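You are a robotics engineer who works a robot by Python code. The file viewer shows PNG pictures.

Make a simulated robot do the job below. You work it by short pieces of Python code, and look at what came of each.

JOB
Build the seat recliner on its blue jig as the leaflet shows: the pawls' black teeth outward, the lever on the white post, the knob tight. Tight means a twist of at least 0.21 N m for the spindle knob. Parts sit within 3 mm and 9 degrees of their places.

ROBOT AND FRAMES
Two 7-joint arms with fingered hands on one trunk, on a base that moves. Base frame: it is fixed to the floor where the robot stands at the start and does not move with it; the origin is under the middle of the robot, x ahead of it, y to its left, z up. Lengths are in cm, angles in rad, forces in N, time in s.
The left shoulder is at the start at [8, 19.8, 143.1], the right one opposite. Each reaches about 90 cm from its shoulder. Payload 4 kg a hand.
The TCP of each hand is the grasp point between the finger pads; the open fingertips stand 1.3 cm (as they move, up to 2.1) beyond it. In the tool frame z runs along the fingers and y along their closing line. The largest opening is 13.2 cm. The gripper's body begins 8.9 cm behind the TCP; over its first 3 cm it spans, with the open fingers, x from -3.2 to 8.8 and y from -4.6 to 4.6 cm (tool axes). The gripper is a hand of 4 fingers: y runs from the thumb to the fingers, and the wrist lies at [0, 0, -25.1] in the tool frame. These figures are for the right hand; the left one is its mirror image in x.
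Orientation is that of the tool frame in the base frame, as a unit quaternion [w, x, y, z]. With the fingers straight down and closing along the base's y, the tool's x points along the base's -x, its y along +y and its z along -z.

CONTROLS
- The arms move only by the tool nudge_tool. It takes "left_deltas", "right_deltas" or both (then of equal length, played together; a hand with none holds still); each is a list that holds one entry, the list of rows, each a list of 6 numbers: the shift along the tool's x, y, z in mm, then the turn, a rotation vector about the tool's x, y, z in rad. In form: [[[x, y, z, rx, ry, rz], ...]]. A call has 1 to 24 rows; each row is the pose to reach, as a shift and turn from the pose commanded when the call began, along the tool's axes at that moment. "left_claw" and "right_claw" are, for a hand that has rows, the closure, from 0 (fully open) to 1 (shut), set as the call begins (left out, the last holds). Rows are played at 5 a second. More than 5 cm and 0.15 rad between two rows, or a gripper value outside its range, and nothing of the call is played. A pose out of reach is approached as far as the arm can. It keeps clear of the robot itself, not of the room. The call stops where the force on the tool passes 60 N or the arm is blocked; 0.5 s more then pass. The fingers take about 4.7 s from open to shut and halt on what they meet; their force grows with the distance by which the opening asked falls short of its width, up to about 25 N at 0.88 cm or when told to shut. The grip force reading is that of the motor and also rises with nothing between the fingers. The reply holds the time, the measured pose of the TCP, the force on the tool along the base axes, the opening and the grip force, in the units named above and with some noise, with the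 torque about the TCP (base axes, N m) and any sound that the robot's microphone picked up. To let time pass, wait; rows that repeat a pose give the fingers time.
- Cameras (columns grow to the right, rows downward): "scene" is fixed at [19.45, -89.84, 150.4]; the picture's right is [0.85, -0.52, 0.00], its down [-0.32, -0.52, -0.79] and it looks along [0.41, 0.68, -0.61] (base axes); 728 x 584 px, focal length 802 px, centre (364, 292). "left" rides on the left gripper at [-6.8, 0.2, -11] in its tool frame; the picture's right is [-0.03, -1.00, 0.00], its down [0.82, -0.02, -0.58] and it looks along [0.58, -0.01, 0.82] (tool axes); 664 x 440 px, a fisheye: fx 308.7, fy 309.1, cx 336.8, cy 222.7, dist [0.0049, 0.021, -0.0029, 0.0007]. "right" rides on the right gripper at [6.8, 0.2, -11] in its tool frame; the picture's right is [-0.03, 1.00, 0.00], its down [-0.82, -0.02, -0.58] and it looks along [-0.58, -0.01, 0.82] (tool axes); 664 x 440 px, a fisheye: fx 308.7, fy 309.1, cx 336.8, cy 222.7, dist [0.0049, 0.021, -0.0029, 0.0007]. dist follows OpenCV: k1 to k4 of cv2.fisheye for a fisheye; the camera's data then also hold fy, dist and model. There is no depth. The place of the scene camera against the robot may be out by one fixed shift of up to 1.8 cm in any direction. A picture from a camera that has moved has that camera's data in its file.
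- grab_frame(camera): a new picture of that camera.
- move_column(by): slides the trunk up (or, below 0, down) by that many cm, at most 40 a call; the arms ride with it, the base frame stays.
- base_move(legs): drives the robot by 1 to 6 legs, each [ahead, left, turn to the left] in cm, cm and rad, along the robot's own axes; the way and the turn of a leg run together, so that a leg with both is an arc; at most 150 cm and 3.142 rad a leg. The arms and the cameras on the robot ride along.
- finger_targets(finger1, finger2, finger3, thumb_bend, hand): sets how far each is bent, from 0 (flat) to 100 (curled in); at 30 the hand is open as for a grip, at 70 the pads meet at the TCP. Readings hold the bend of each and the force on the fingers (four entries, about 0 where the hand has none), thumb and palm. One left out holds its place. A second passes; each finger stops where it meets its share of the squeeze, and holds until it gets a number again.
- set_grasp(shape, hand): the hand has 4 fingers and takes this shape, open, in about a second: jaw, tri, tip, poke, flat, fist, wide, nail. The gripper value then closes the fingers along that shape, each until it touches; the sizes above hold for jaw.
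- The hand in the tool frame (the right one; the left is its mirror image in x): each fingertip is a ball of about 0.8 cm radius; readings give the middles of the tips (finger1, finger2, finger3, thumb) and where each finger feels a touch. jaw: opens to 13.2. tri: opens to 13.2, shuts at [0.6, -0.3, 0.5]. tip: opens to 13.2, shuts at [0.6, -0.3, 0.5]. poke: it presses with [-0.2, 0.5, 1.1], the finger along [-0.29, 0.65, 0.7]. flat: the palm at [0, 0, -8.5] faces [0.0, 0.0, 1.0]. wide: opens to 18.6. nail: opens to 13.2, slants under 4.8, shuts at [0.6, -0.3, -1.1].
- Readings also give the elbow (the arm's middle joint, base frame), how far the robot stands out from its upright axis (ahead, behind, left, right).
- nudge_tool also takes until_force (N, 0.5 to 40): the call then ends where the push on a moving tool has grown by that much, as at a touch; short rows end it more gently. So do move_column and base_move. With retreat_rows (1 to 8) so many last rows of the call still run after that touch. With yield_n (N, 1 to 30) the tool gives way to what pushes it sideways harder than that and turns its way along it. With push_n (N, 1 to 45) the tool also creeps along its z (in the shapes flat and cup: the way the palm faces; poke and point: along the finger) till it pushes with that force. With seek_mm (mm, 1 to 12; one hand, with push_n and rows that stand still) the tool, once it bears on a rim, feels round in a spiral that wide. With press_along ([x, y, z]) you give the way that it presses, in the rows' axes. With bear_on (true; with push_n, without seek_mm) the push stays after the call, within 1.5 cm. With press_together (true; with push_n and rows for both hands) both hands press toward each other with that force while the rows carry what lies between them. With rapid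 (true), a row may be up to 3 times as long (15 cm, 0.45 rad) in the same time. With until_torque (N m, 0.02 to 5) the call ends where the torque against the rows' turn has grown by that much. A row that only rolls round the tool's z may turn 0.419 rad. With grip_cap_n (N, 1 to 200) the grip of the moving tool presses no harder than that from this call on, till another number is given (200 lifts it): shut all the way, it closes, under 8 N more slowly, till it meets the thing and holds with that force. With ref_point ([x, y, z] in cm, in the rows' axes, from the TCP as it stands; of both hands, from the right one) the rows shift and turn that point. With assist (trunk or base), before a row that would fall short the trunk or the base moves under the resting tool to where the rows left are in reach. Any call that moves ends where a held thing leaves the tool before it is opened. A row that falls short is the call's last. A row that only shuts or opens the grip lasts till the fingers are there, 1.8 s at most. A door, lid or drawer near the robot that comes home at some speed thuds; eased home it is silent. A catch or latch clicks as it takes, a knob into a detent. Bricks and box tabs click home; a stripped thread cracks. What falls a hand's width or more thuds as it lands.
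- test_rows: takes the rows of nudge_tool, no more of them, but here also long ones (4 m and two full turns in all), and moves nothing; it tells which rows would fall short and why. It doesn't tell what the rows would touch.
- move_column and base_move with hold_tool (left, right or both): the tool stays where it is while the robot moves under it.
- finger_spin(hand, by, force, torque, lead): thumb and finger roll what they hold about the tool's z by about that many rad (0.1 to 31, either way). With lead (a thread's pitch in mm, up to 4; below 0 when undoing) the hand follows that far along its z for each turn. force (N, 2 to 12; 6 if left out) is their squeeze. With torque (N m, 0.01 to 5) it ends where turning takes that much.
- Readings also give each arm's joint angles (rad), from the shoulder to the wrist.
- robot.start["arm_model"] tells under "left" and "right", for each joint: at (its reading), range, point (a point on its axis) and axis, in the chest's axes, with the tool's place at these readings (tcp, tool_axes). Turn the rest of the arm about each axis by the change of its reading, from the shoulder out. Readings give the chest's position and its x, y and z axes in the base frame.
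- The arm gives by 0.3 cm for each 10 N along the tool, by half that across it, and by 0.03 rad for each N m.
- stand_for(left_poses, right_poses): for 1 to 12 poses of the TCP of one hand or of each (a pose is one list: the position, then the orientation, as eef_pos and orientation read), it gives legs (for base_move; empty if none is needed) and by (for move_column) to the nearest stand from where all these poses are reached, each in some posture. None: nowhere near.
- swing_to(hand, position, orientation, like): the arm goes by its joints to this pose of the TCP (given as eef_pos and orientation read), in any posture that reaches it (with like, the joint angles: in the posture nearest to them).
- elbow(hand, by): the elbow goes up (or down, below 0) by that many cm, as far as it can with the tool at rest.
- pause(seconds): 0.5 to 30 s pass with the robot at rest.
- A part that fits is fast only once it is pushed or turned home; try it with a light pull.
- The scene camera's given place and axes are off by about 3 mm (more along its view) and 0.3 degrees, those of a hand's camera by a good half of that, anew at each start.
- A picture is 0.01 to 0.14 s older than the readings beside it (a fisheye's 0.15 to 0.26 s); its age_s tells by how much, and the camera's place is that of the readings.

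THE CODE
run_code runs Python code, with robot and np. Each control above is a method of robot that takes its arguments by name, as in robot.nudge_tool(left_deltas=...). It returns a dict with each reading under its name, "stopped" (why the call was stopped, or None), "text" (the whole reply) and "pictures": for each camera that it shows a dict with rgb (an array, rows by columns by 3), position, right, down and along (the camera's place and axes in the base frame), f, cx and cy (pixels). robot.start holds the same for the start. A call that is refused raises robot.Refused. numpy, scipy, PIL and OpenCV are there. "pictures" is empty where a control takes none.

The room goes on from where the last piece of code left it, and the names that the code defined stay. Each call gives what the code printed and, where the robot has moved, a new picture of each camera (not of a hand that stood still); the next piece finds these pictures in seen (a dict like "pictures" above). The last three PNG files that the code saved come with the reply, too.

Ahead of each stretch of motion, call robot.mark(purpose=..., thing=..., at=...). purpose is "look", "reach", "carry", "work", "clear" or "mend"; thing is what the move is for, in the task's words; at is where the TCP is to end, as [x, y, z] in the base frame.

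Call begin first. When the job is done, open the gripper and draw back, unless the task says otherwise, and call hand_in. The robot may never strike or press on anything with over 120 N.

Request:
begin()

```text
The code runs in /workdir/runs/start0.
time_s: 0.0
left_eef_pos: [52.88, -1.27, 98.7]
left_orientation: [-0.001, 0.0, 1.0, 0.0]
left_force: [0.4, -0.1, 0.1]
left_moment: [0.0, 0.01, -0.01]
left_width: 13.18
left_gripper_force: 0.0
left_shape: jaw
left_bend: [30.0, 30.0, 30.0, 30.0]
left_finger forces: [0.1, 0.1, 0.0, 0.0, 0.1, 0.1]
left_fingertips: [[-1.79, 7.43, 0.46], [1.76, 7.44, 0.49], [1.76, -7.33, 0.51], [-1.77, -7.37, 0.58]]
left_joint angles: [-0.436, 0.487, 0.066, 1.4, 2.115, 2.552, -2.159]
left_elbow: [25.82, 11.34, 115.58]
right_eef_pos: [26.48, -37.62, 98.61]
right_orientation: [-0.001, 0.001, 1.0, 0.0]
right_force: [0.1, 0.4, 0.5]
right_moment: [0.04, 0.01, -0.01]
right_width: 13.2
right_gripper_force: 0.2
right_shape: jaw
right_bend: [30.0, 30.0, 30.0, 30.0]
right_finger forces: [0.0, 0.1, 0.1, 0.1, 0.0, 0.1]
right_fingertips: [[1.74, 7.41, 0.46], [-1.82, 7.44, 0.51], [-1.85, -7.44, 0.54], [1.82, -7.44, 0.52]]
right_joint angles: [0.768, -0.691, 0.894, 1.798, 2.019, 2.669, -0.319]
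right_elbow: [5.26, -17.01, 114.1]
trunk travel left (down, up): [-84.0, 0.0]
robot x, y, heading: [-0.17, 0.02, 0.002]
stands out: [62.4, 27.5, 28.7, 45.8]
chest position: [0.25, -0.07, 143.06]
chest axes: [[1.0, 0.0, -0.0017], [0.0, 1.0, 0.0009], [0.0017, -0.0009, 1.0]]
at 0 s; pictures: scene, right, left
```

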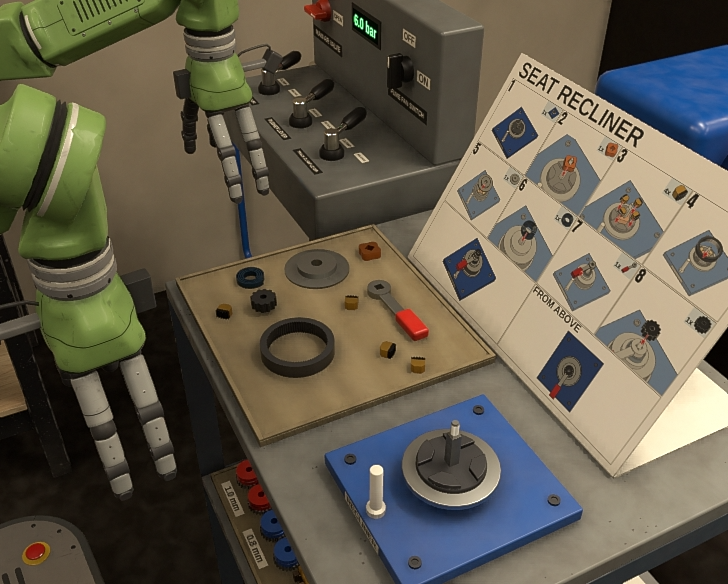

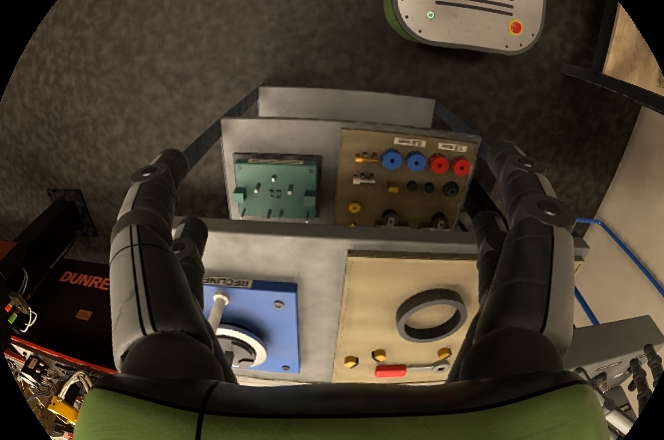

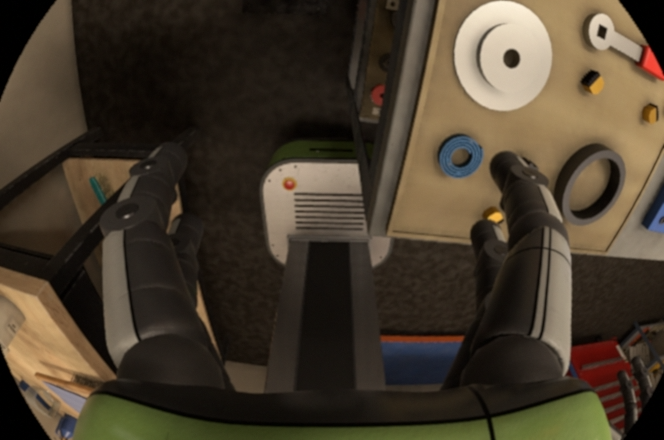

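```python
from PIL import Image
import cv2, json
print(robot.start.keys())
P=robot.start['pictures']
for k,v in P.items():
    print(k,{a:(b if a!='rgb' else b.shape) for a,b in v.items()})
print(robot.start['arm_model'])
def crop(img,box,s,name):
    im=Image.fromarray(img).crop(box); im=im.resize((int(im.width*s),int(im.height*s)),Image.LANCZOS); im.save(name)
sc=P['scene']['rgb']
crop(sc,(410,40,728,480),3,'a.png')
crop(sc,(170,210,500,450),4,'b.png')
crop(sc,(310,380,600,584),4,'c.png')
```

```text
dict_keys(['stopped', 'text', 'time_s', 'left_eef_pos', 'left_orientation', 'left_force', 'left_moment', 'left_width', 'left_gripper_force', 'left_shape', 'left_bend', 'left_finger forces', 'left_fingertips', 'left_joint angles', 'left_elbow', 'right_eef_pos', 'right_orientation', 'right_force', 'right_moment', 'right_width', 'right_gripper_force', 'right_shape', 'right_bend', 'right_finger forces', 'right_fingertips', 'right_joint angles', 'right_elbow', 'trunk travel left (down, up)', 'robot x, y, heading', 'stands out', 'chest position', 'chest axes', 'pictures', 'arm_model'])
scene {'position': array([ 19.45, -89.84, 150.4 ]), 'right': array([ 0.853, -0.522,  0.   ]), 'down': array([-0.3171, -0.5181, -0.7944]), 'along': array([ 0.4146,  0.6775, -0.6075]), 'f': 802.3, 'cx': 364.0, 'cy': 292.0, 'age_s': 0.113, 'rgb': (584, 728, 3)}
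right {'position': array([ 19.67, -37.32, 109.47]), 'right': array([2.520e-02, 9.997e-01, 8.000e-04]), 'down': array([ 0.8167, -0.0211,  0.5766]), 'along': array([ 0.5764, -0.0138, -0.817 ]), 'f': 308.7, 'cx': 336.8, 'cy': 222.7, 'fy': 309.1, 'dist': array([ 0.0049,  0.021 , -0.0029,  0.0007]), 'model': 'fisheye', 'age_s': 0.195, 'rgb': (440, 664, 3)}
left {'position': array([ 59.9 ,  -1.  , 109.66]), 'right': array([ 0.0255, -0.9997, -0.0011]), 'down': array([-0.8155, -0.0214,  0.5784]), 'along': array([-0.5782, -0.0138, -0.8158]), 'f': 308.7, 'cx': 336.8, 'cy': 222.7, 'fy': 309.1, 'dist': array([ 0.0049,  0.021 , -0.0029,  0.0007]), 'model': 'fisheye', 'age_s': 0.205, 'rgb': (440, 664, 3)}
{'left': {'at': [-0.43651, 0.48712, 0.0665, 1.40028, 2.11586, 2.55237, -2.15967], 'range': [[-1.8675, 1.8675], [-1.15192, 2.16421], [-0.45379, 1.65806], [0.03491, 2.56563], [-2.86234, 2.86234], [-2.86234, 2.86234], [-3.00197, 3.00197]], 'point': [[7.74, 19.88, 10.01], [7.76, 19.87, 0.01], [14.91, 16.54, -14.82], [25.71, 11.5, -27.18], [35.14, 7.1, -26.86], [52.56, -1.03, -19.06], [52.58, -1.04, -26.06]], 'axis': [[-0.0017, 0.0009, 1.0], [-0.4228, -0.9062, 0.0001], [-0.4228, -0.9062, 0.0001], [-0.4228, -0.9062, 0.0001], [-0.8399, 0.3919, -0.3756], [-0.4823, 0.7204, 0.4984], [-0.0024, 0.0009, 1.0]], 'slides': [False, False, False, False, False, False, False], 'tcp': [52.62, -1.05, -44.2], 'tool_axes': [[-1.0, -0.0001, -0.0024], [-0.0001, 1.0, -0.0009], [0.0024, -0.0009, -1.0]]}, 'right': {'at': [0.76847, -0.69028, 0.89448, 1.79804, 2.02004, 2.66896, -0.31957], 'range': [[-1.8675, 1.8675], [-1.15192, 2.16421], [-0.45379, 1.65806], [0.03491, 2.56563], [-2.86234, 2.86234], [-2.86234, 2.86234], [-3.00197, 3.00197]], 'point': [[7.74, -19.62, 10.05], [7.76, -19.63, 0.04], [0.09, -12.21, -12.92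], [5.1, -17.04, -28.63], [12.56, -24.25, -27.8], [26.1, -37.35, -19.09], [26.12, -37.35, -26.09]], 'axis': [[0.0017, -0.0009, -1.0], [-0.6951, -0.7189, -0.0006], [-0.6951, -0.7189, -0.0006], [-0.6951, -0.7189, -0.0006], [0.6524, -0.6311, 0.4197], [0.8233, -0.2725, -0.4978], [0.0025, -0.0009, -1.0]], 'slides': [False, False, False, False, False, False, False], 'tcp': [26.16, -37.37, -44.23], 'tool_axes': [[-1.0, 0.0, -0.0025], [0.0, 1.0, -0.0009], [0.0025, -0.0009, -1.0]]}}
at 0 s; pictures: a.png, b.png, c.png
```

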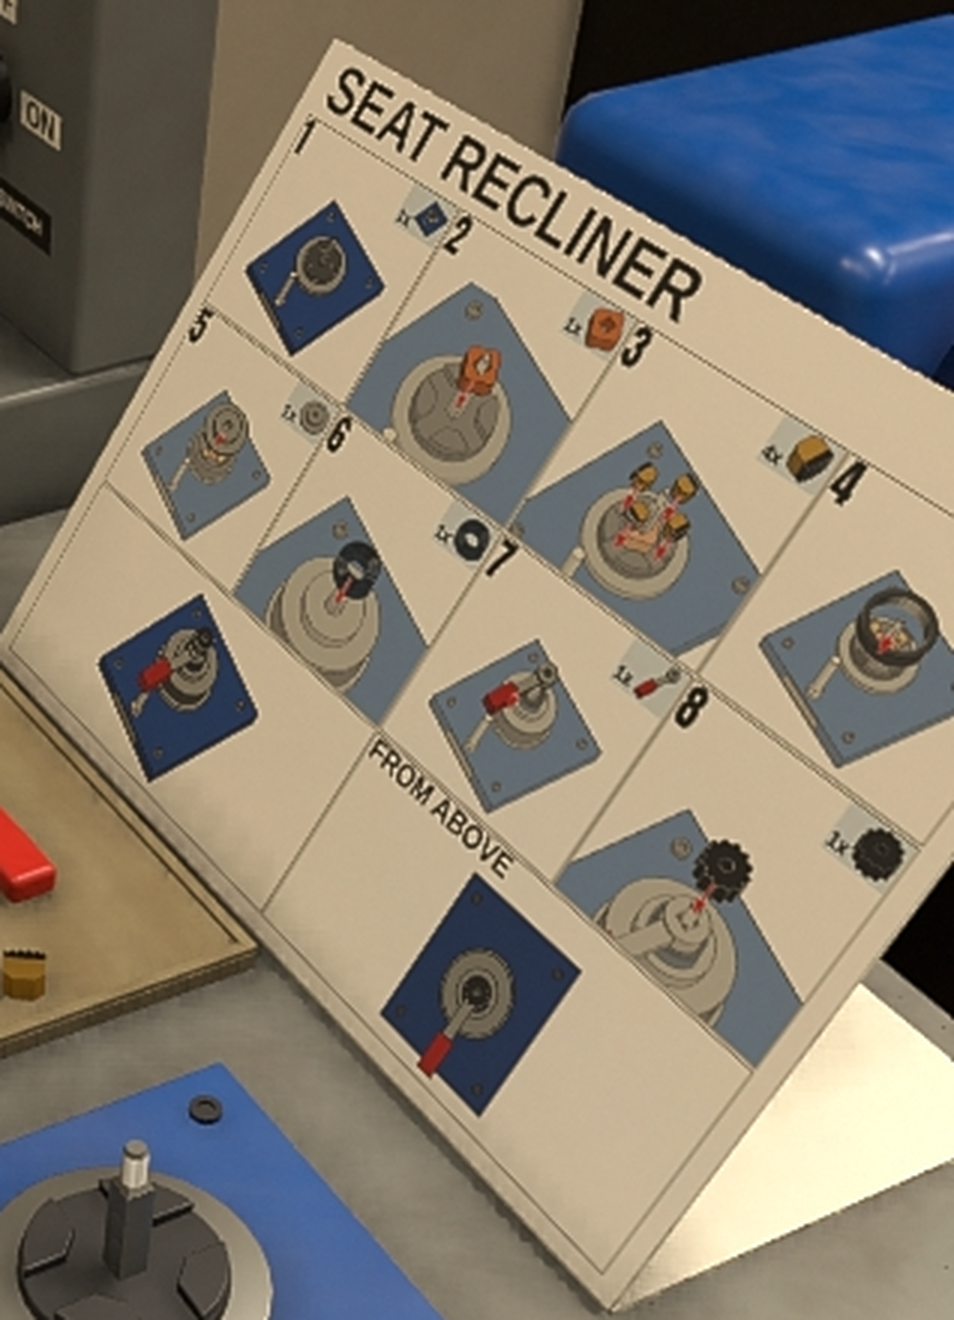

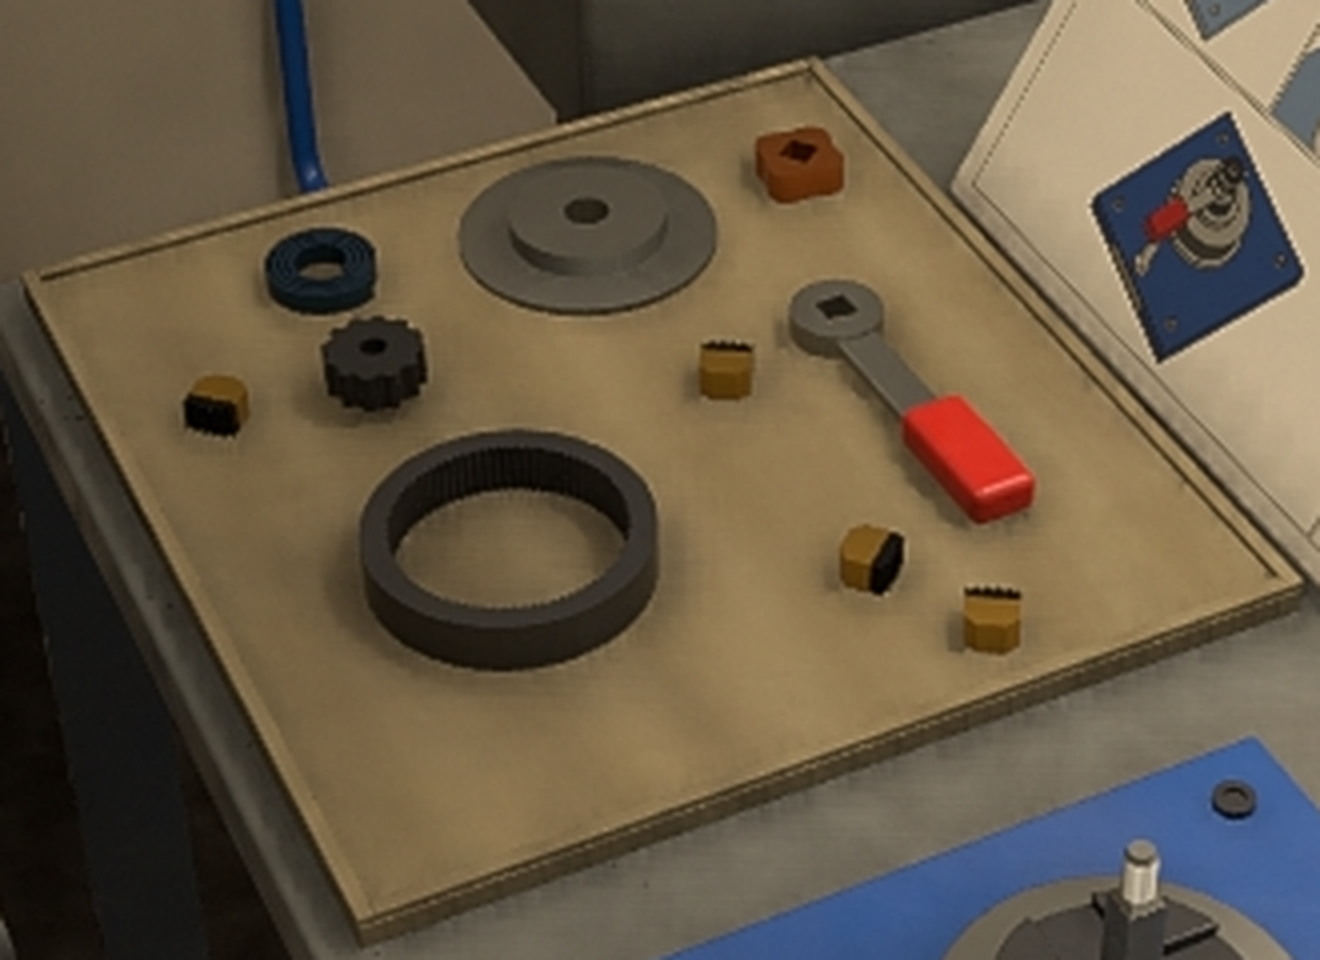

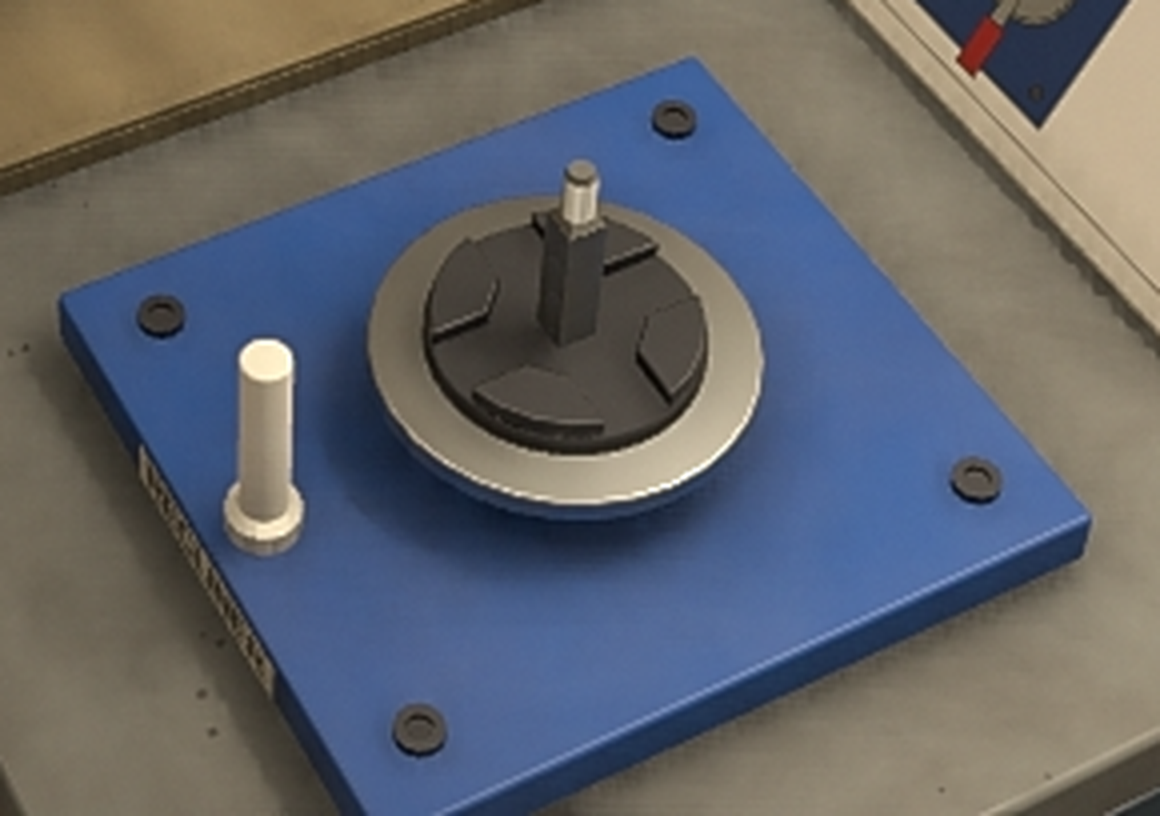

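```python
import time
def grab(cam,n=6):
    ims=[];
    for i in range(n):
        r=robot.grab_frame(camera=cam); p=r['pictures'][cam]; ims.append(p['rgb'].astype(np.float32))
    p=dict(p); p['rgb']=np.clip(np.mean(ims,0)+.5,0,255).astype(np.uint8); p['all']=ims
    return p
t=time.time()
S0=grab('scene',16); R0=grab('right',10); L0=grab('left',10)
print(time.time()-t)
r=robot.grab_frame(camera='scene'); print(r['text'])
print(np.std(S0['all'],0).mean(),np.std(R0['all'],0).mean(),np.std(L0['all'],0).mean())
src=np.float32([[521.5,53],[775,185],[614,477],[408,258]])
dst=np.float32([[0,0],[1500,0],[1500,1100],[0,1100]])
H=cv2.getPerspectiveTransform(src,dst)
Image.fromarray(cv2.warpPerspective(S0['rgb'],H,(1500,1100),flags=cv2.INTER_CUBIC)).save('a.png')
crop(R0['rgb'],(180,230,500,400),4,'b.png')
crop(L0['rgb'],(400,0,664,260),4,'c.png')
```

```text
17.27035665512085
taken
0.76195073 2.6605341 3.6574142
at 0 s; pictures: a.png, b.png, c.png
```

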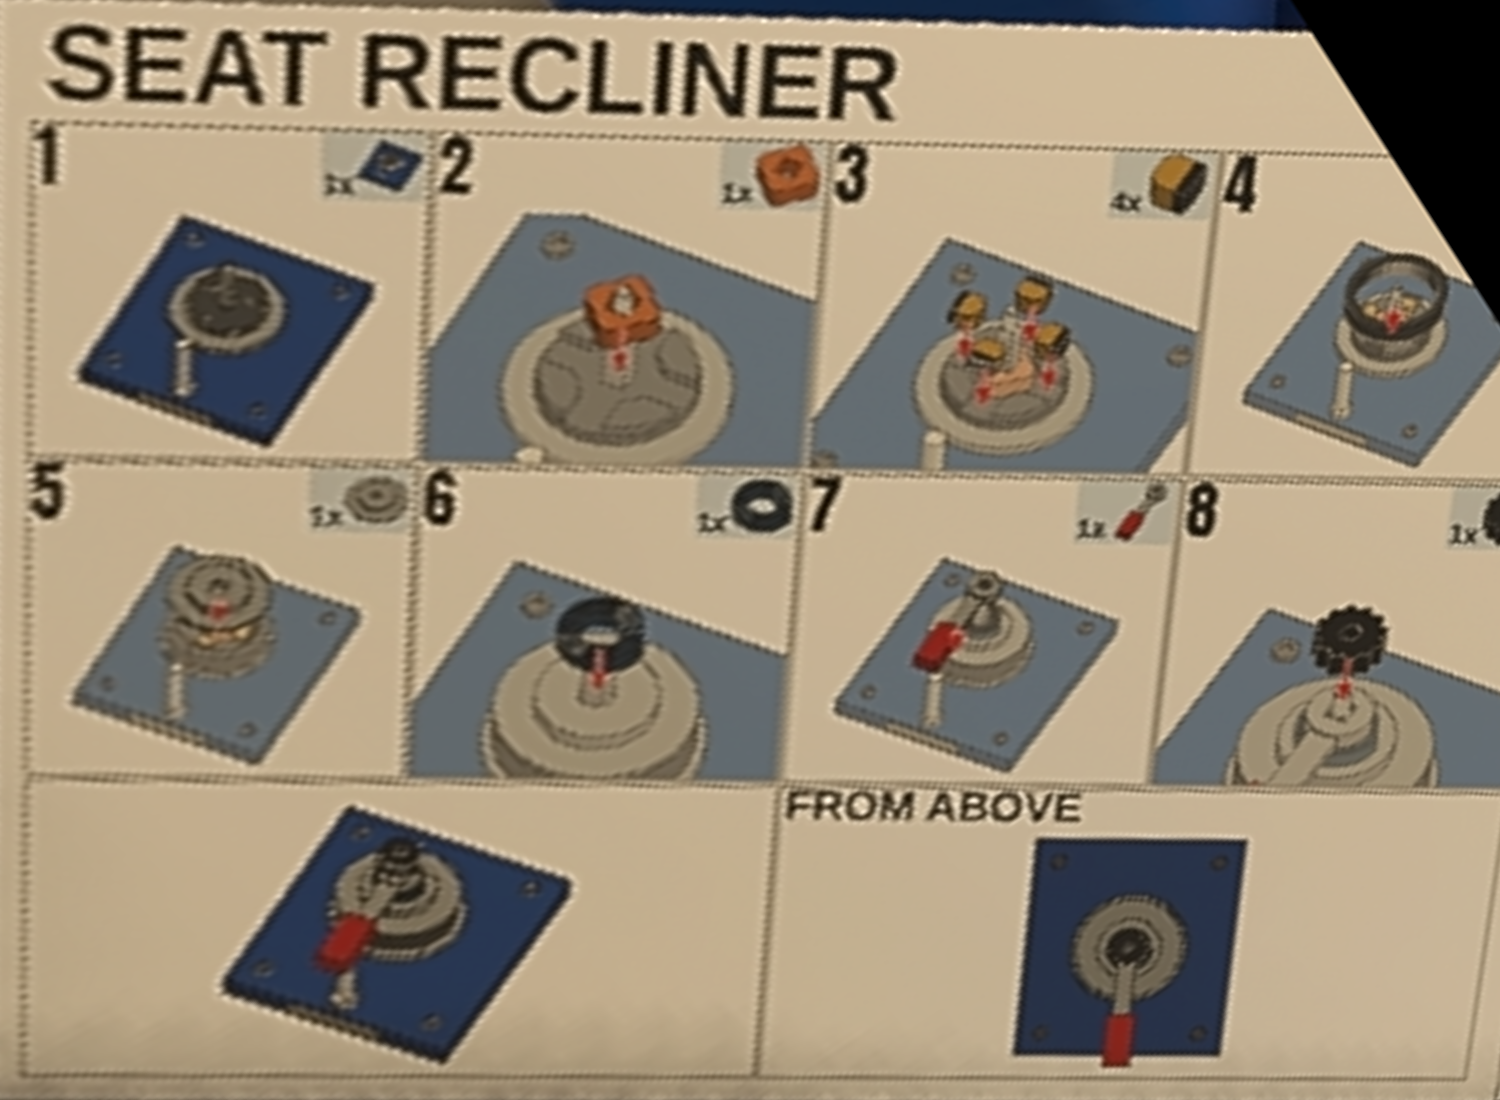

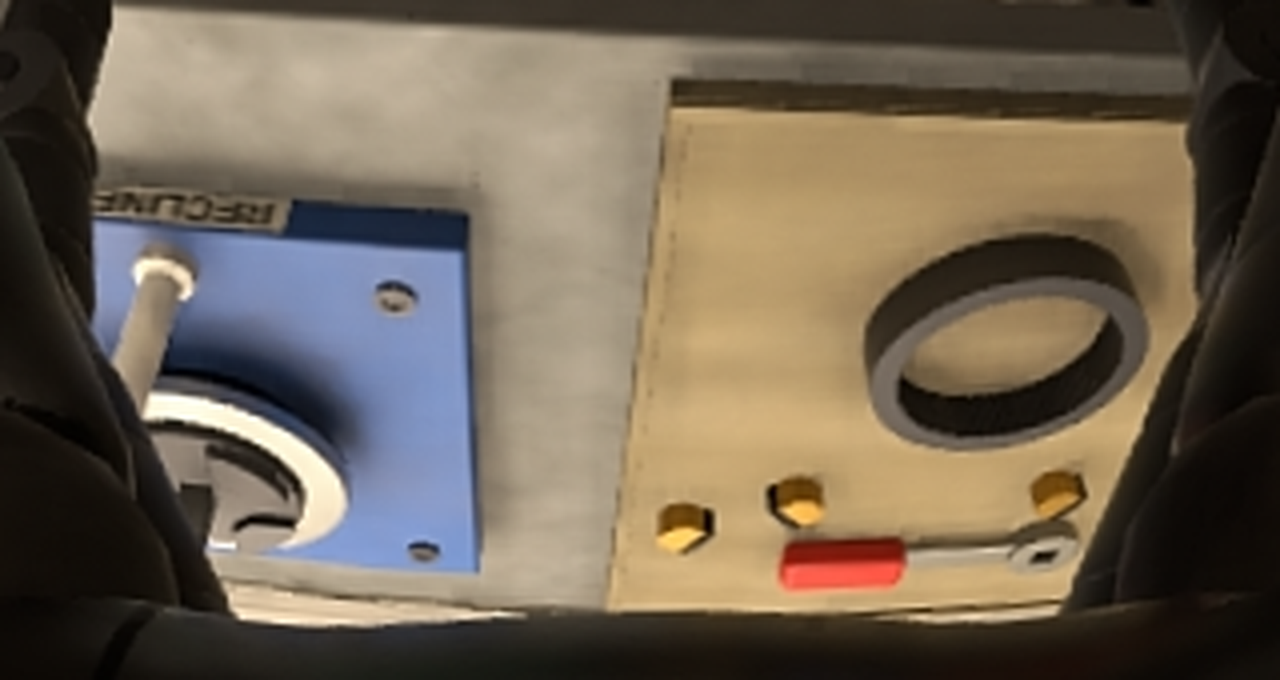

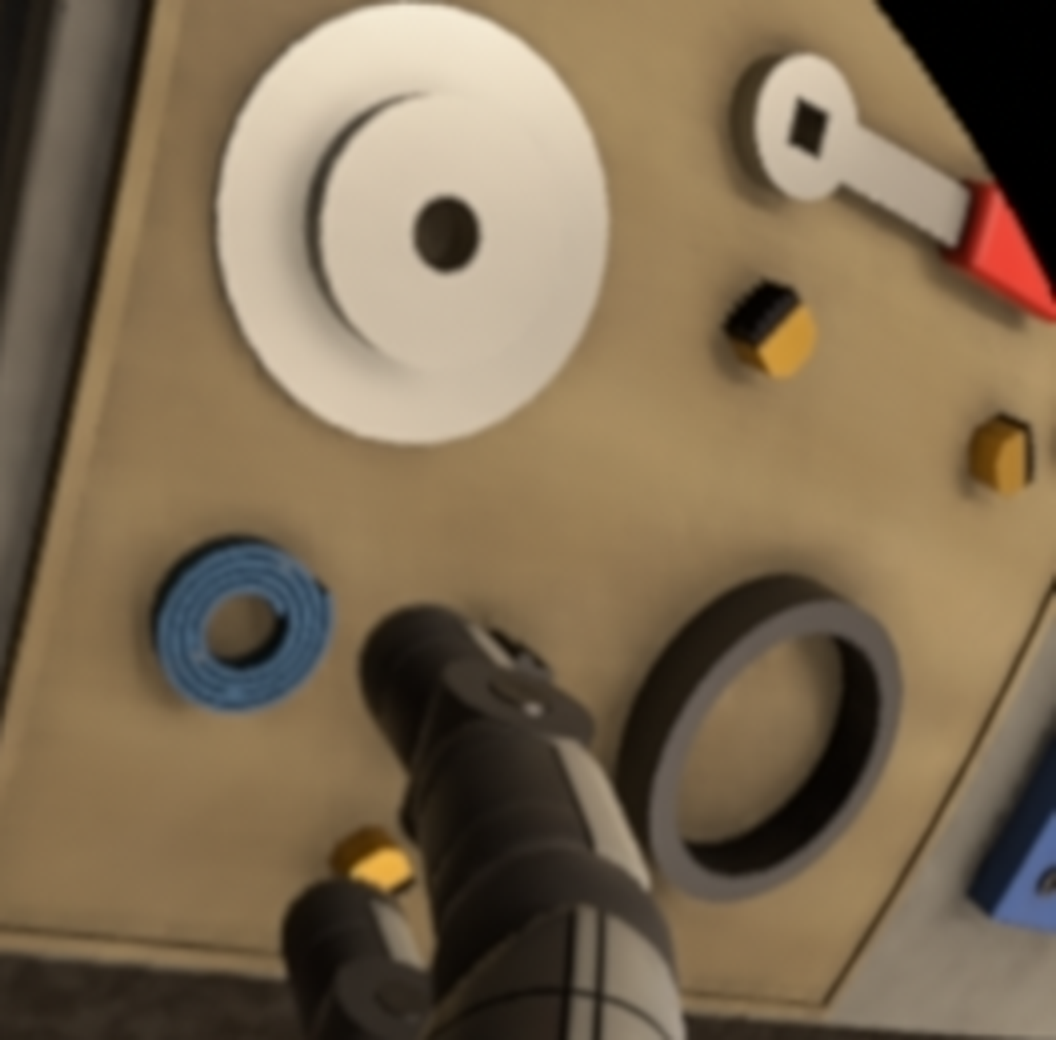

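```python
from scipy.spatial.transform import Rotation as Rot
from scipy.optimize import least_squares
def camR(p): return np.array([p['right'],p['down'],p['along']],float)
def proj(p,X,shift=None):
    X=np.asarray(X,float); C=np.array(p['position'],float)+(0 if shift is None else shift)
    q=(X-C)@camR(p).T
    if p.get('model')=='fisheye':
        r=np.hypot(q[...,0],q[...,1])+1e-12; th=np.arctan2(r,q[...,2]); k=p['dist']
        td=th*(1+k[0]*th**2+k[1]*th**4+k[2]*th**6+k[3]*th**8)
        return np.stack([p['cx']+p['f']*td*q[...,0]/r,p['cy']+p['fy']*td*q[...,1]/r],-1)
    return np.stack([p['cx']+p['f']*q[...,0]/q[...,2],p['cy']+p['f']*q[...,1]/q[...,2]],-1)
def ray(p,uv):
    u,v=uv
    if p.get('model')=='fisheye':
        a=(u-p['cx'])/p['f']; b=(v-p['cy'])/p['fy']; td=np.hypot(a,b)+1e-12; th=td; k=p['dist']
        for i in range(20): th=td/(1+k[0]*th**2+k[1]*th**4+k[2]*th**6+k[3]*th**8)
        d=np.array([np.sin(th)*a/td,np.sin(th)*b/td,np.cos(th)])
    else:
        d=np.array([(u-p['cx'])/p['f'],(v-p['cy'])/p['f'],1.]); d/=np.linalg.norm(d)
    return d@camR(p)
def onz(p,uv,z):
    d=ray(p,uv); C=np.array(p['position'],float); return C+d*(z-C[2])/d[2]
def tri(obs):
    A=np.zeros((3,3));b=np.zeros(3)
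    for p,uv in obs:
        d=ray(p,uv);M=np.eye(3)-np.outer(d,d);A+=M;b+=M@np.array(p['position'],float)
    X=np.linalg.solve(A,b)
    return X,[np.round(proj(p,X)-uv,1) for p,uv in obs]
sb=lambda x,y:(170+x/4,210+y/4); sc_=lambda x,y:(310+x/4,380+y/4); rb=lambda x,y:(180+x/4,230+y/4); lc=lambda x,y:(400+x/4,y/4)
pts={'coverhole':[(S0,sb(586,210)),(L0,lc(447,233))],
'leverhole':[(S0,sb(836,307)),(L0,lc(808,128)),(R0,rb(1043,556))],
'spring':[(S0,sb(321,260)),(L0,lc(246,628))],
'bolt1':[(S0,sc_(161,313)),(R0,rb(395,299))],
'bolt2':[(S0,sc_(674,117)),(R0,rb(424,553))],
'jc1':[(S0,sc_(60,297)),(R0,rb(466,250))],
'jc2':[(S0,sc_(695,58)),(R0,rb(478,572))],
'trayc':[(S0,sb(362,922)),(R0,rb(671,107))],
'pawlB':[(S0,sb(726,357)),(L0,lc(778,335)),(R0,rb(1060,502))],
}
names=list(pts)
def res(x):
    out=[]
    for i,n in enumerate(names):
        for p,uv in pts[n]:
            out+=list(proj(p,x[3+3*i:6+3*i],x[:3] if p is S0 else None)-uv)
    return out+list(x[:3]*0.3)
x0=np.concatenate([np.zeros(3)]+[tri(pts[n])[0] for n in names])
s=least_squares(res,x0)
print(s.x[:3]); print(np.round(s.fun,1))
for i,n in enumerate(names): print(n,np.round(s.x[3+3*i:6+3*i],2))
```

```text
[ 0.26908948 -0.81294267 -1.38177634]
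[ 0.6 -0.2 -0.2  0.3  0.1 -0.2 -1.2  0.4 -1.2  1.7  0.2  0.  -0.1  0.1
 -0.1  0.3  0.2  0.3 -0.   0.1  0.1  0.1  0.  -0.1 -0.1 -0.1  0.  -0.
 -0.  -0.   0.  -0.1 -0.  -0.1 -0.8  0.1 -1.  -0.  -1.4  1.7  0.1 -0.2
 -0.4]
coverhole [ 59.52 -13.78  87.91]
leverhole [ 63.79 -22.3   87.71]
spring [ 51.01 -11.31  87.56]
bolt1 [ 46.36 -44.48  87.44]
bolt2 [ 61.33 -45.87  87.57]
jc1 [ 44.69 -42.33  86.98]
jc2 [ 63.44 -44.14  87.21]
trayc [ 40.16 -36.73  86.35]
pawlB [ 59.35 -22.74  87.75]
at 0 s; pictures: none, as the robot has not moved
```

```python
SH=s.x[:3].copy()
def fixS(p):
    q=dict(p); q['position']=np.array([19.45,-89.84,150.4])+SH; return q
S=fixS(S0)
def ortho(p,cx,cy,z,half,ppc,name=None,grid=1,hy=None):
    # image up = +x, image left = +y
    hy=hy or half
    W=int(2*hy*ppc);Hh=int(2*half*ppc)
    jj,ii=np.meshgrid(np.arange(W)+.5,np.arange(Hh)+.5)
    X=np.stack([cx+half-ii/ppc,cy+hy-jj/ppc,np.full(ii.shape,z)],-1)
    uv=(proj(p,X)-0.5).astype(np.float32)
    im=cv2.remap(p['rgb'],uv[...,0],uv[...,1],cv2.INTER_CUBIC)
    if grid:
        ov=im.copy()
        for x in np.arange(np.ceil((cx-half)/grid)*grid,cx+half,grid):
            i=int((cx+half-x)*ppc); cv2.line(ov,(0,i),(W,i),(0,255,0),1); cv2.putText(im,'%g'%x,(2,i-2),0,.45,(255,255,0),1); cv2.putText(ov,'%g'%x,(2,i-2),0,.45,(255,255,0),1)
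        for y in np.arange(np.ceil((cy-hy)/grid)*grid,cy+hy,grid):
            j=int((cy+hy-y)*ppc); cv2.line(ov,(j,0),(j,Hh),(0,255,0),1); cv2.putText(im,'%g'%y,(j+2,12),0,.45,(255,255,0),1); cv2.putText(ov,'%g'%y,(j+2,12),0,.45,(255,255,0),1)
        im=cv2.addWeighted(im,.78,ov,.22,0)
    if name: Image.fromarray(im).save(name)
    return im
ortho(S,56,-23,87.7,18,34,'a.png',grid=2)
ortho(S,54,-53,89.5,11,50,'b.png',grid=1)
# fingertips check
def tipsW(r,h):
    q=r[h+'_orientation'];R=Rot.from_quat([q[1],q[2],q[3],q[0]]);return np.array(r[h+'_eef_pos'])+R.apply(r[h+'_fingertips'])
im=cv2.resize(S['rgb'],None,fx=3,fy=3,interpolation=cv2.INTER_CUBIC)
for h in('left','right'):
    for X in tipsW(robot.start,h):
        uv=proj(S,X)*3; rr=0.8*802.3/((X-S['position'])@S['along'])*3
        cv2.circle(im,(int(uv[0]),int(uv[1])),int(rr),(255,0,0),1)
Image.fromarray(im[300:1600,150:1000]).save('c.png')
for n,uv in dict(b3=sc_(976,478),b4=sc_(419,728),b1=sc_(161,313),b2=sc_(674,117)).items(): print(n,onz(S,uv,87.5))
```

```text
b3 [ 60.17304228 -58.87944101  87.5       ]
b4 [ 45.16360443 -57.59422229  87.5       ]
b1 [ 46.3523162  -44.51408252  87.5       ]
b2 [ 61.37710874 -45.82439551  87.5       ]
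at 0 s; pictures: a.png, b.png, c.png
```

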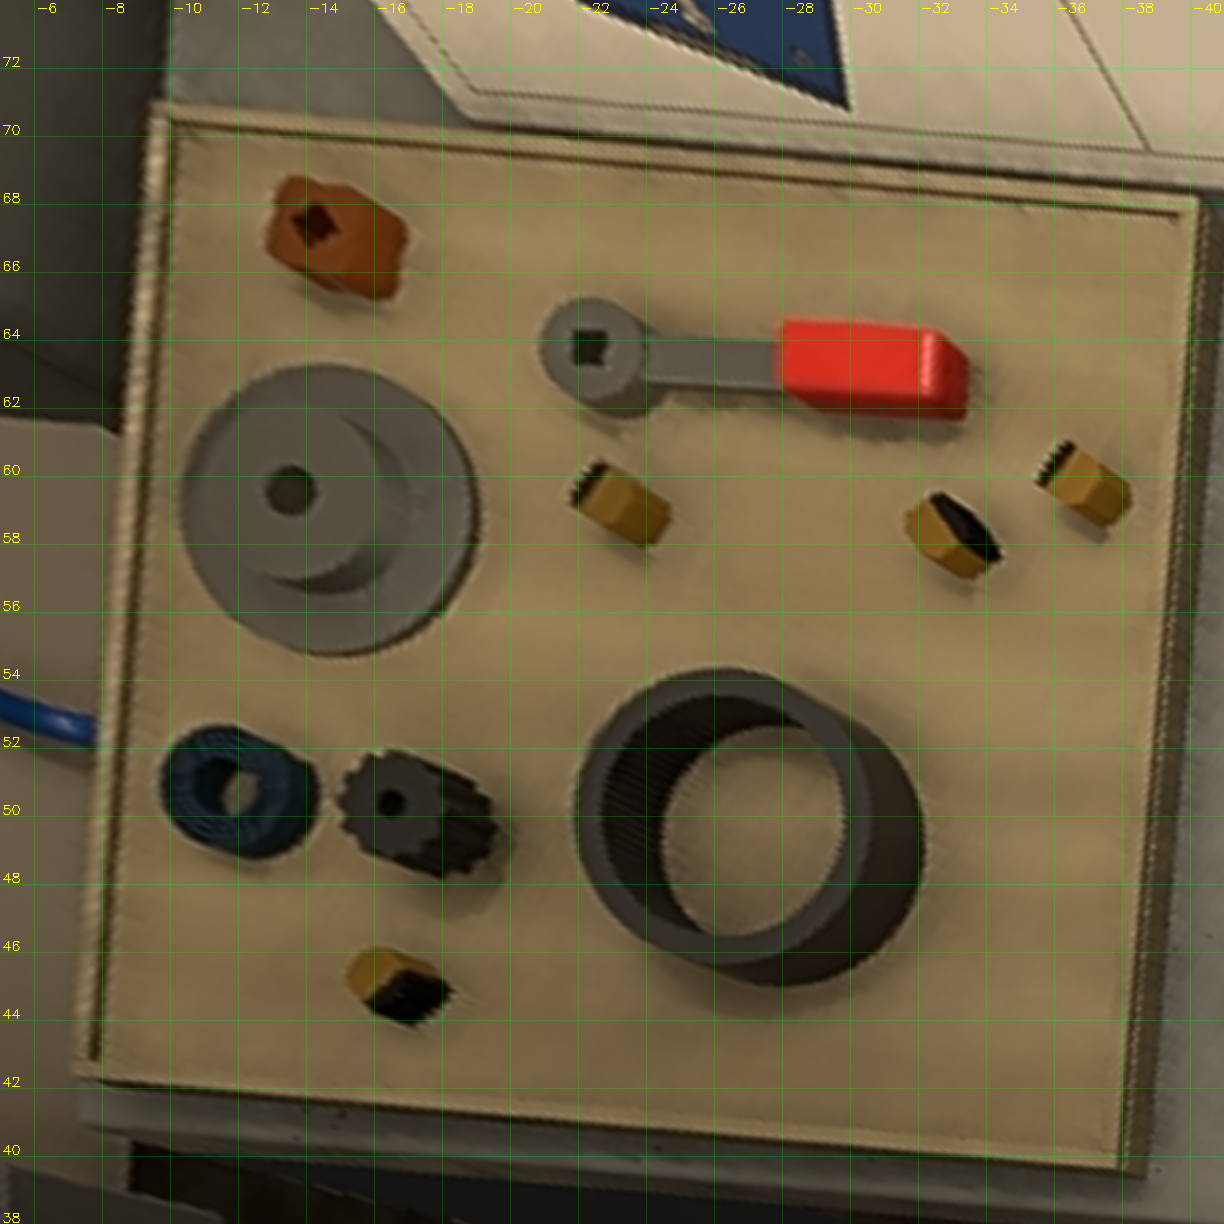

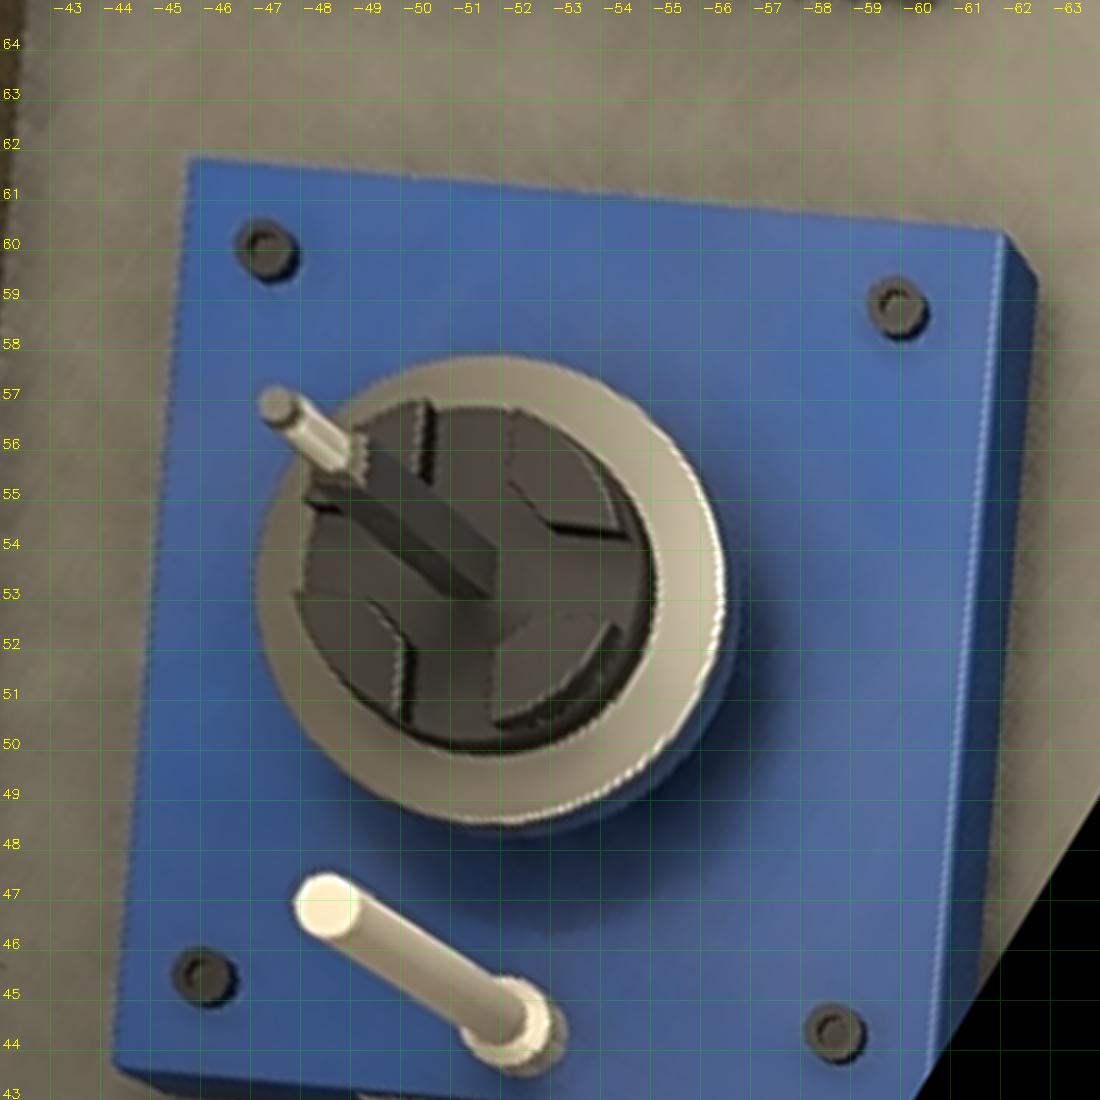

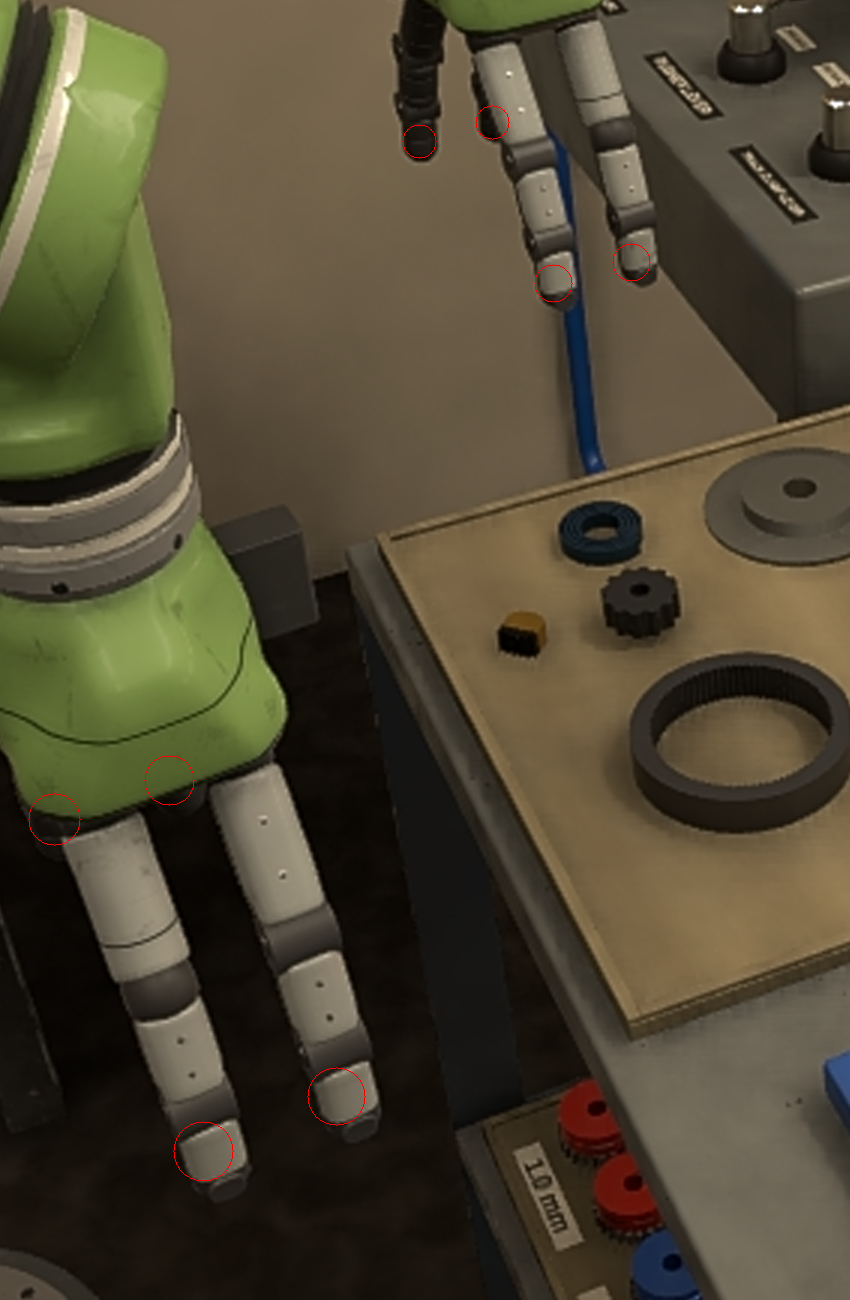

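```python
R_DOWN=Rot.from_quat([0,1,0,0])
def Ryaw(deg): return Rot.from_euler('z',deg,degrees=True)*R_DOWN
def wq(R): q=R.as_quat(); return [float(q[3]),float(q[0]),float(q[1]),float(q[2])]
def qR(q): return Rot.from_quat([q[1],q[2],q[3],q[0]])
poses=[[67.9,-14.2,87.5]+wq(Ryaw(-15)),[53.3,-51.7,98]+wq(Ryaw(-50)),[53.3,-51.7,91]+wq(Ryaw(40)),[56,-52,91]+wq(Ryaw(-5)),[53,-54.3,91]+wq(Ryaw(-95)),[53.5,-49,91]+wq(Ryaw(85)),
[60.1,-36.4,87.5]+wq(Ryaw(51)),[58.7,-32.4,87.5]+wq(Ryaw(-56)),[45.3,-16.1,87.5]+wq(Ryaw(37)),[63.6,-25,87.5]+wq(Ryaw(87))]
print(robot.stand_for(right_poses=poses)['text'])
AM=robot.start['arm_model']
def fk(h,q):
    m=AM[h];R=Rot.identity();t=np.zeros(3);ps=[]
    for i in range(7):
        a=np.array(m['axis'][i]);p=np.array(m['point'][i]);ps.append(R.apply(p)+t)
        Ri=Rot.from_rotvec(a/np.linalg.norm(a)*(q[i]-m['at'][i]))
        t=t+R.apply(p-Ri.apply(p));R=R*Ri
    return R.apply(m['tcp'])+t,R*Rot.from_matrix(np.array(m['tool_axes']).T),np.array(ps)
def ik(h,pos,R,chest,q0=None):
    m=AM[h];q0=np.array(m['at'] if q0 is None else q0);rg=np.array(m['range'])
    def f(q):
        p,Rr,_=fk(h,q);return np.concatenate([p+chest-pos,30*(Rr*R.inv()).as_rotvec(),0.05*(q-q0)])
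    s=least_squares(f,np.clip(q0,rg[:,0]+.03,rg[:,1]-.03),bounds=(rg[:,0]+.02,rg[:,1]-.02))
    return s.x,np.linalg.norm(s.fun[:6])
np.set_printoptions(precision=2,suppress=True,linewidth=160)
for dz in(0,-10,-16,-22):
    print(dz)
    for p in poses:
        ch=np.array([.25,-.07,143.06+dz]);q,e=ik('right',np.array(p[:3]),qR(p[3:]),ch);print('  ',p[:3],q,round(e,2),fk('right',q)[2][3]+ch)
crop(R0['rgb'],(500,0,664,440),3,'a.png'); crop(L0['rgb'],(0,0,400,440),3,'b.png')
print(onz(S,(408,258),85.7),onz(S,(614,477),85.7))
```

```text
legs: [[7.5, 0.0, 0.0]]
by: -20.0
0
   [67.9, -14.2, 87.5] [-0.09  1.09 -0.21  0.33  2.75  1.38  1.53] 2.19 [ 38.07 -16.94 127.52]
   [53.3, -51.7, 98] [0.62 0.61 0.25 0.89 2.38 2.18 1.06] 0.0 [ 28.26 -34.01 121.2 ]
   [53.3, -51.7, 91] [ 0.62  0.66  0.16  0.7   2.56  1.85 -0.33] 0.0 [ 28.54 -34.2  121.13]
   [56, -52, 91] [ 0.59  0.89 -0.02  0.53  2.63  1.69  0.55] 0.0 [ 31.5  -35.51 124.63]
   [53, -54.3, 91] [0.66 0.79 0.04 0.65 2.59 1.78 2.02] 0.0 [ 29.18 -35.99 122.56]
   [53.5, -49, 91] [ 0.57  0.56  0.25  0.75  2.53  1.9  -1.1 ] 0.0 [ 27.86 -32.49 119.95]
   [60.1, -36.4, 87.5] [ 0.31  0.69  0.09  0.64  2.62  1.71 -0.15] 0.0 [ 31.87 -27.35 120.74]
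   [58.7, -32.4, 87.5] [0.25 0.53 0.16 0.82 2.56 1.83 1.73] 0.0 [ 29.35 -25.06 117.98]
   [45.3, -16.1, 87.5] [-0.1  -0.14  0.49  1.36  2.42  2.12  0.29] 0.0 [ 14.73 -19.08 111.94]
   [63.6, -25, 87.5] [ 0.09  0.8   0.02  0.55  2.66  1.63 -0.53] 0.0 [ 34.62 -22.24 122.5 ]
-10
   [67.9, -14.2, 87.5] [-0.09  0.97  0.01  0.57  2.55  1.87  1.33] 0.0 [ 37.63 -16.99 117.12]
   [53.3, -51.7, 98] [0.62 0.65 0.36 1.   2.02 2.67 0.71] 0.0 [ 29.42 -34.83 113.7 ]
   [53.3, -51.7, 91] [ 0.62  0.57  0.38  0.85  2.31  2.28 -0.57] 0.0 [ 28.4  -34.1  112.32]
   [56, -52, 91] [0.59 0.74 0.23 0.78 2.37 2.18 0.3 ] 0.0 [ 30.56 -34.88 114.15]
   [53, -54.3, 91] [0.66 0.7  0.21 0.89 2.33 2.26 1.76] 0.0 [ 28.8  -35.69 112.7 ]
   [53.5, -49, 91] [ 0.57  0.48  0.5   0.85  2.29  2.31 -1.33] 0.0 [ 27.91 -32.52 111.84]
   [60.1, -36.4, 87.5] [ 0.31  0.55  0.34  0.86  2.38  2.17 -0.39] 0.0 [ 30.88 -27.04 110.92]
   [58.7, -32.4, 87.5] [0.25 0.46 0.3  1.05 2.3  2.3  1.46] 0.0 [ 29.16 -25.01 108.53]
   [45.3, -16.1, 87.5] [-0.1  -0.2   0.71  1.47  2.07  2.62 -0.05] 0.0 [ 16.01 -18.95 103.79]
   [63.6, -25, 87.5] [ 0.09  0.61  0.31  0.79  2.42  2.12 -0.77] 0.0 [ 33.01 -22.09 111.98]
-16
   [67.9, -14.2, 87.5] [-0.09  0.9   0.13  0.71  2.39  2.16  1.17] 0.0 [ 37.34 -17.02 111.17]
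   [53.3, -51.7, 98] [0.62 0.61 0.67 0.77 1.86 2.84 0.55] 0.0 [ 29.88 -35.16 112.09]
   [53.3, -51.7, 91] [ 0.62  0.57  0.52  0.85  2.14  2.52 -0.74] 0.0 [ 28.99 -34.52 108.49]
   [56, -52, 91] [0.59 0.74 0.32 0.83 2.2  2.44 0.13] 0.0 [ 31.07 -35.22 109.73]
   [53, -54.3, 91] [0.66 0.73 0.25 0.98 2.12 2.55 1.55] 0.0 [ 29.49 -36.22 108.11]
   [53.5, -49, 91] [ 0.57  0.46  0.69  0.79  2.14  2.52 -1.48] 0.0 [ 28.46 -32.87 108.55]
   [60.1, -36.4, 87.5] [ 0.31  0.53  0.46  0.89  2.22  2.42 -0.55] 0.0 [ 31.42 -27.21 106.51]
   [58.7, -32.4, 87.5] [0.25 0.49 0.35 1.14 2.06 2.62 1.22] 0.0 [ 30.17 -25.26 103.75]
   [45.3, -16.1, 87.5] [-0.1  -0.33  1.09  1.29  1.86  2.84 -0.26] 0.0 [ 16.76 -18.88 101.59]
   [63.6, -25, 87.5] [ 0.09  0.58  0.44  0.83  2.26  2.36 -0.92] 0.0 [ 33.43 -22.13 107.53]
-22
   [67.9, -14.2, 87.5] [-0.09  0.92  0.19  0.78  2.23  2.41  1.01] 0.0 [ 37.89 -16.97 106.67]
   [53.3, -51.7, 98] [0.62 0.65 0.97 0.44 1.86 2.84 0.55] 0.0 [ 29.88 -35.16 112.09]
   [53.3, -51.7, 91] [ 0.62  0.58  0.72  0.72  1.97  2.72 -0.91] 0.0 [ 29.57 -34.93 106.13]
   [56, -52, 91] [ 0.59  0.77  0.42  0.81  1.99  2.7  -0.08] 0.0 [ 31.84 -35.74 106.35]
   [53, -54.3, 91] [0.66 0.74 0.41 0.91 1.86 2.84 1.29] 0.0 [ 30.27 -36.82 105.09]
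   [53.5, -49, 91] [ 0.57  0.47  0.91  0.61  2.02  2.67 -1.6 ] 0.0 [ 28.91 -33.16 106.7 ]
   [60.1, -36.4, 87.5] [ 0.31  0.53  0.63  0.83  2.03  2.65 -0.74] 0.0 [ 32.21 -27.46 103.34]
   [58.7, -32.4, 87.5] [0.25 0.42 0.69 0.94 1.86 2.84 1.02] 0.0 [ 30.89 -25.44 101.59]
   [45.3, -16.1, 87.5] [-0.1  -0.48  1.57  0.97  1.86  2.84 -0.26] 0.0 [ 16.76 -18.87 101.59]
   [63.6, -25, 87.5] [ 0.09  0.59  0.6   0.77  2.1   2.58 -1.09] 0.0 [ 34.16 -22.2  104.29]
[ 72.11 -16.63  85.7 ] [ 68.35 -58.99  85.7 ]
at 0 s; pictures: scene, a.png, b.png
```

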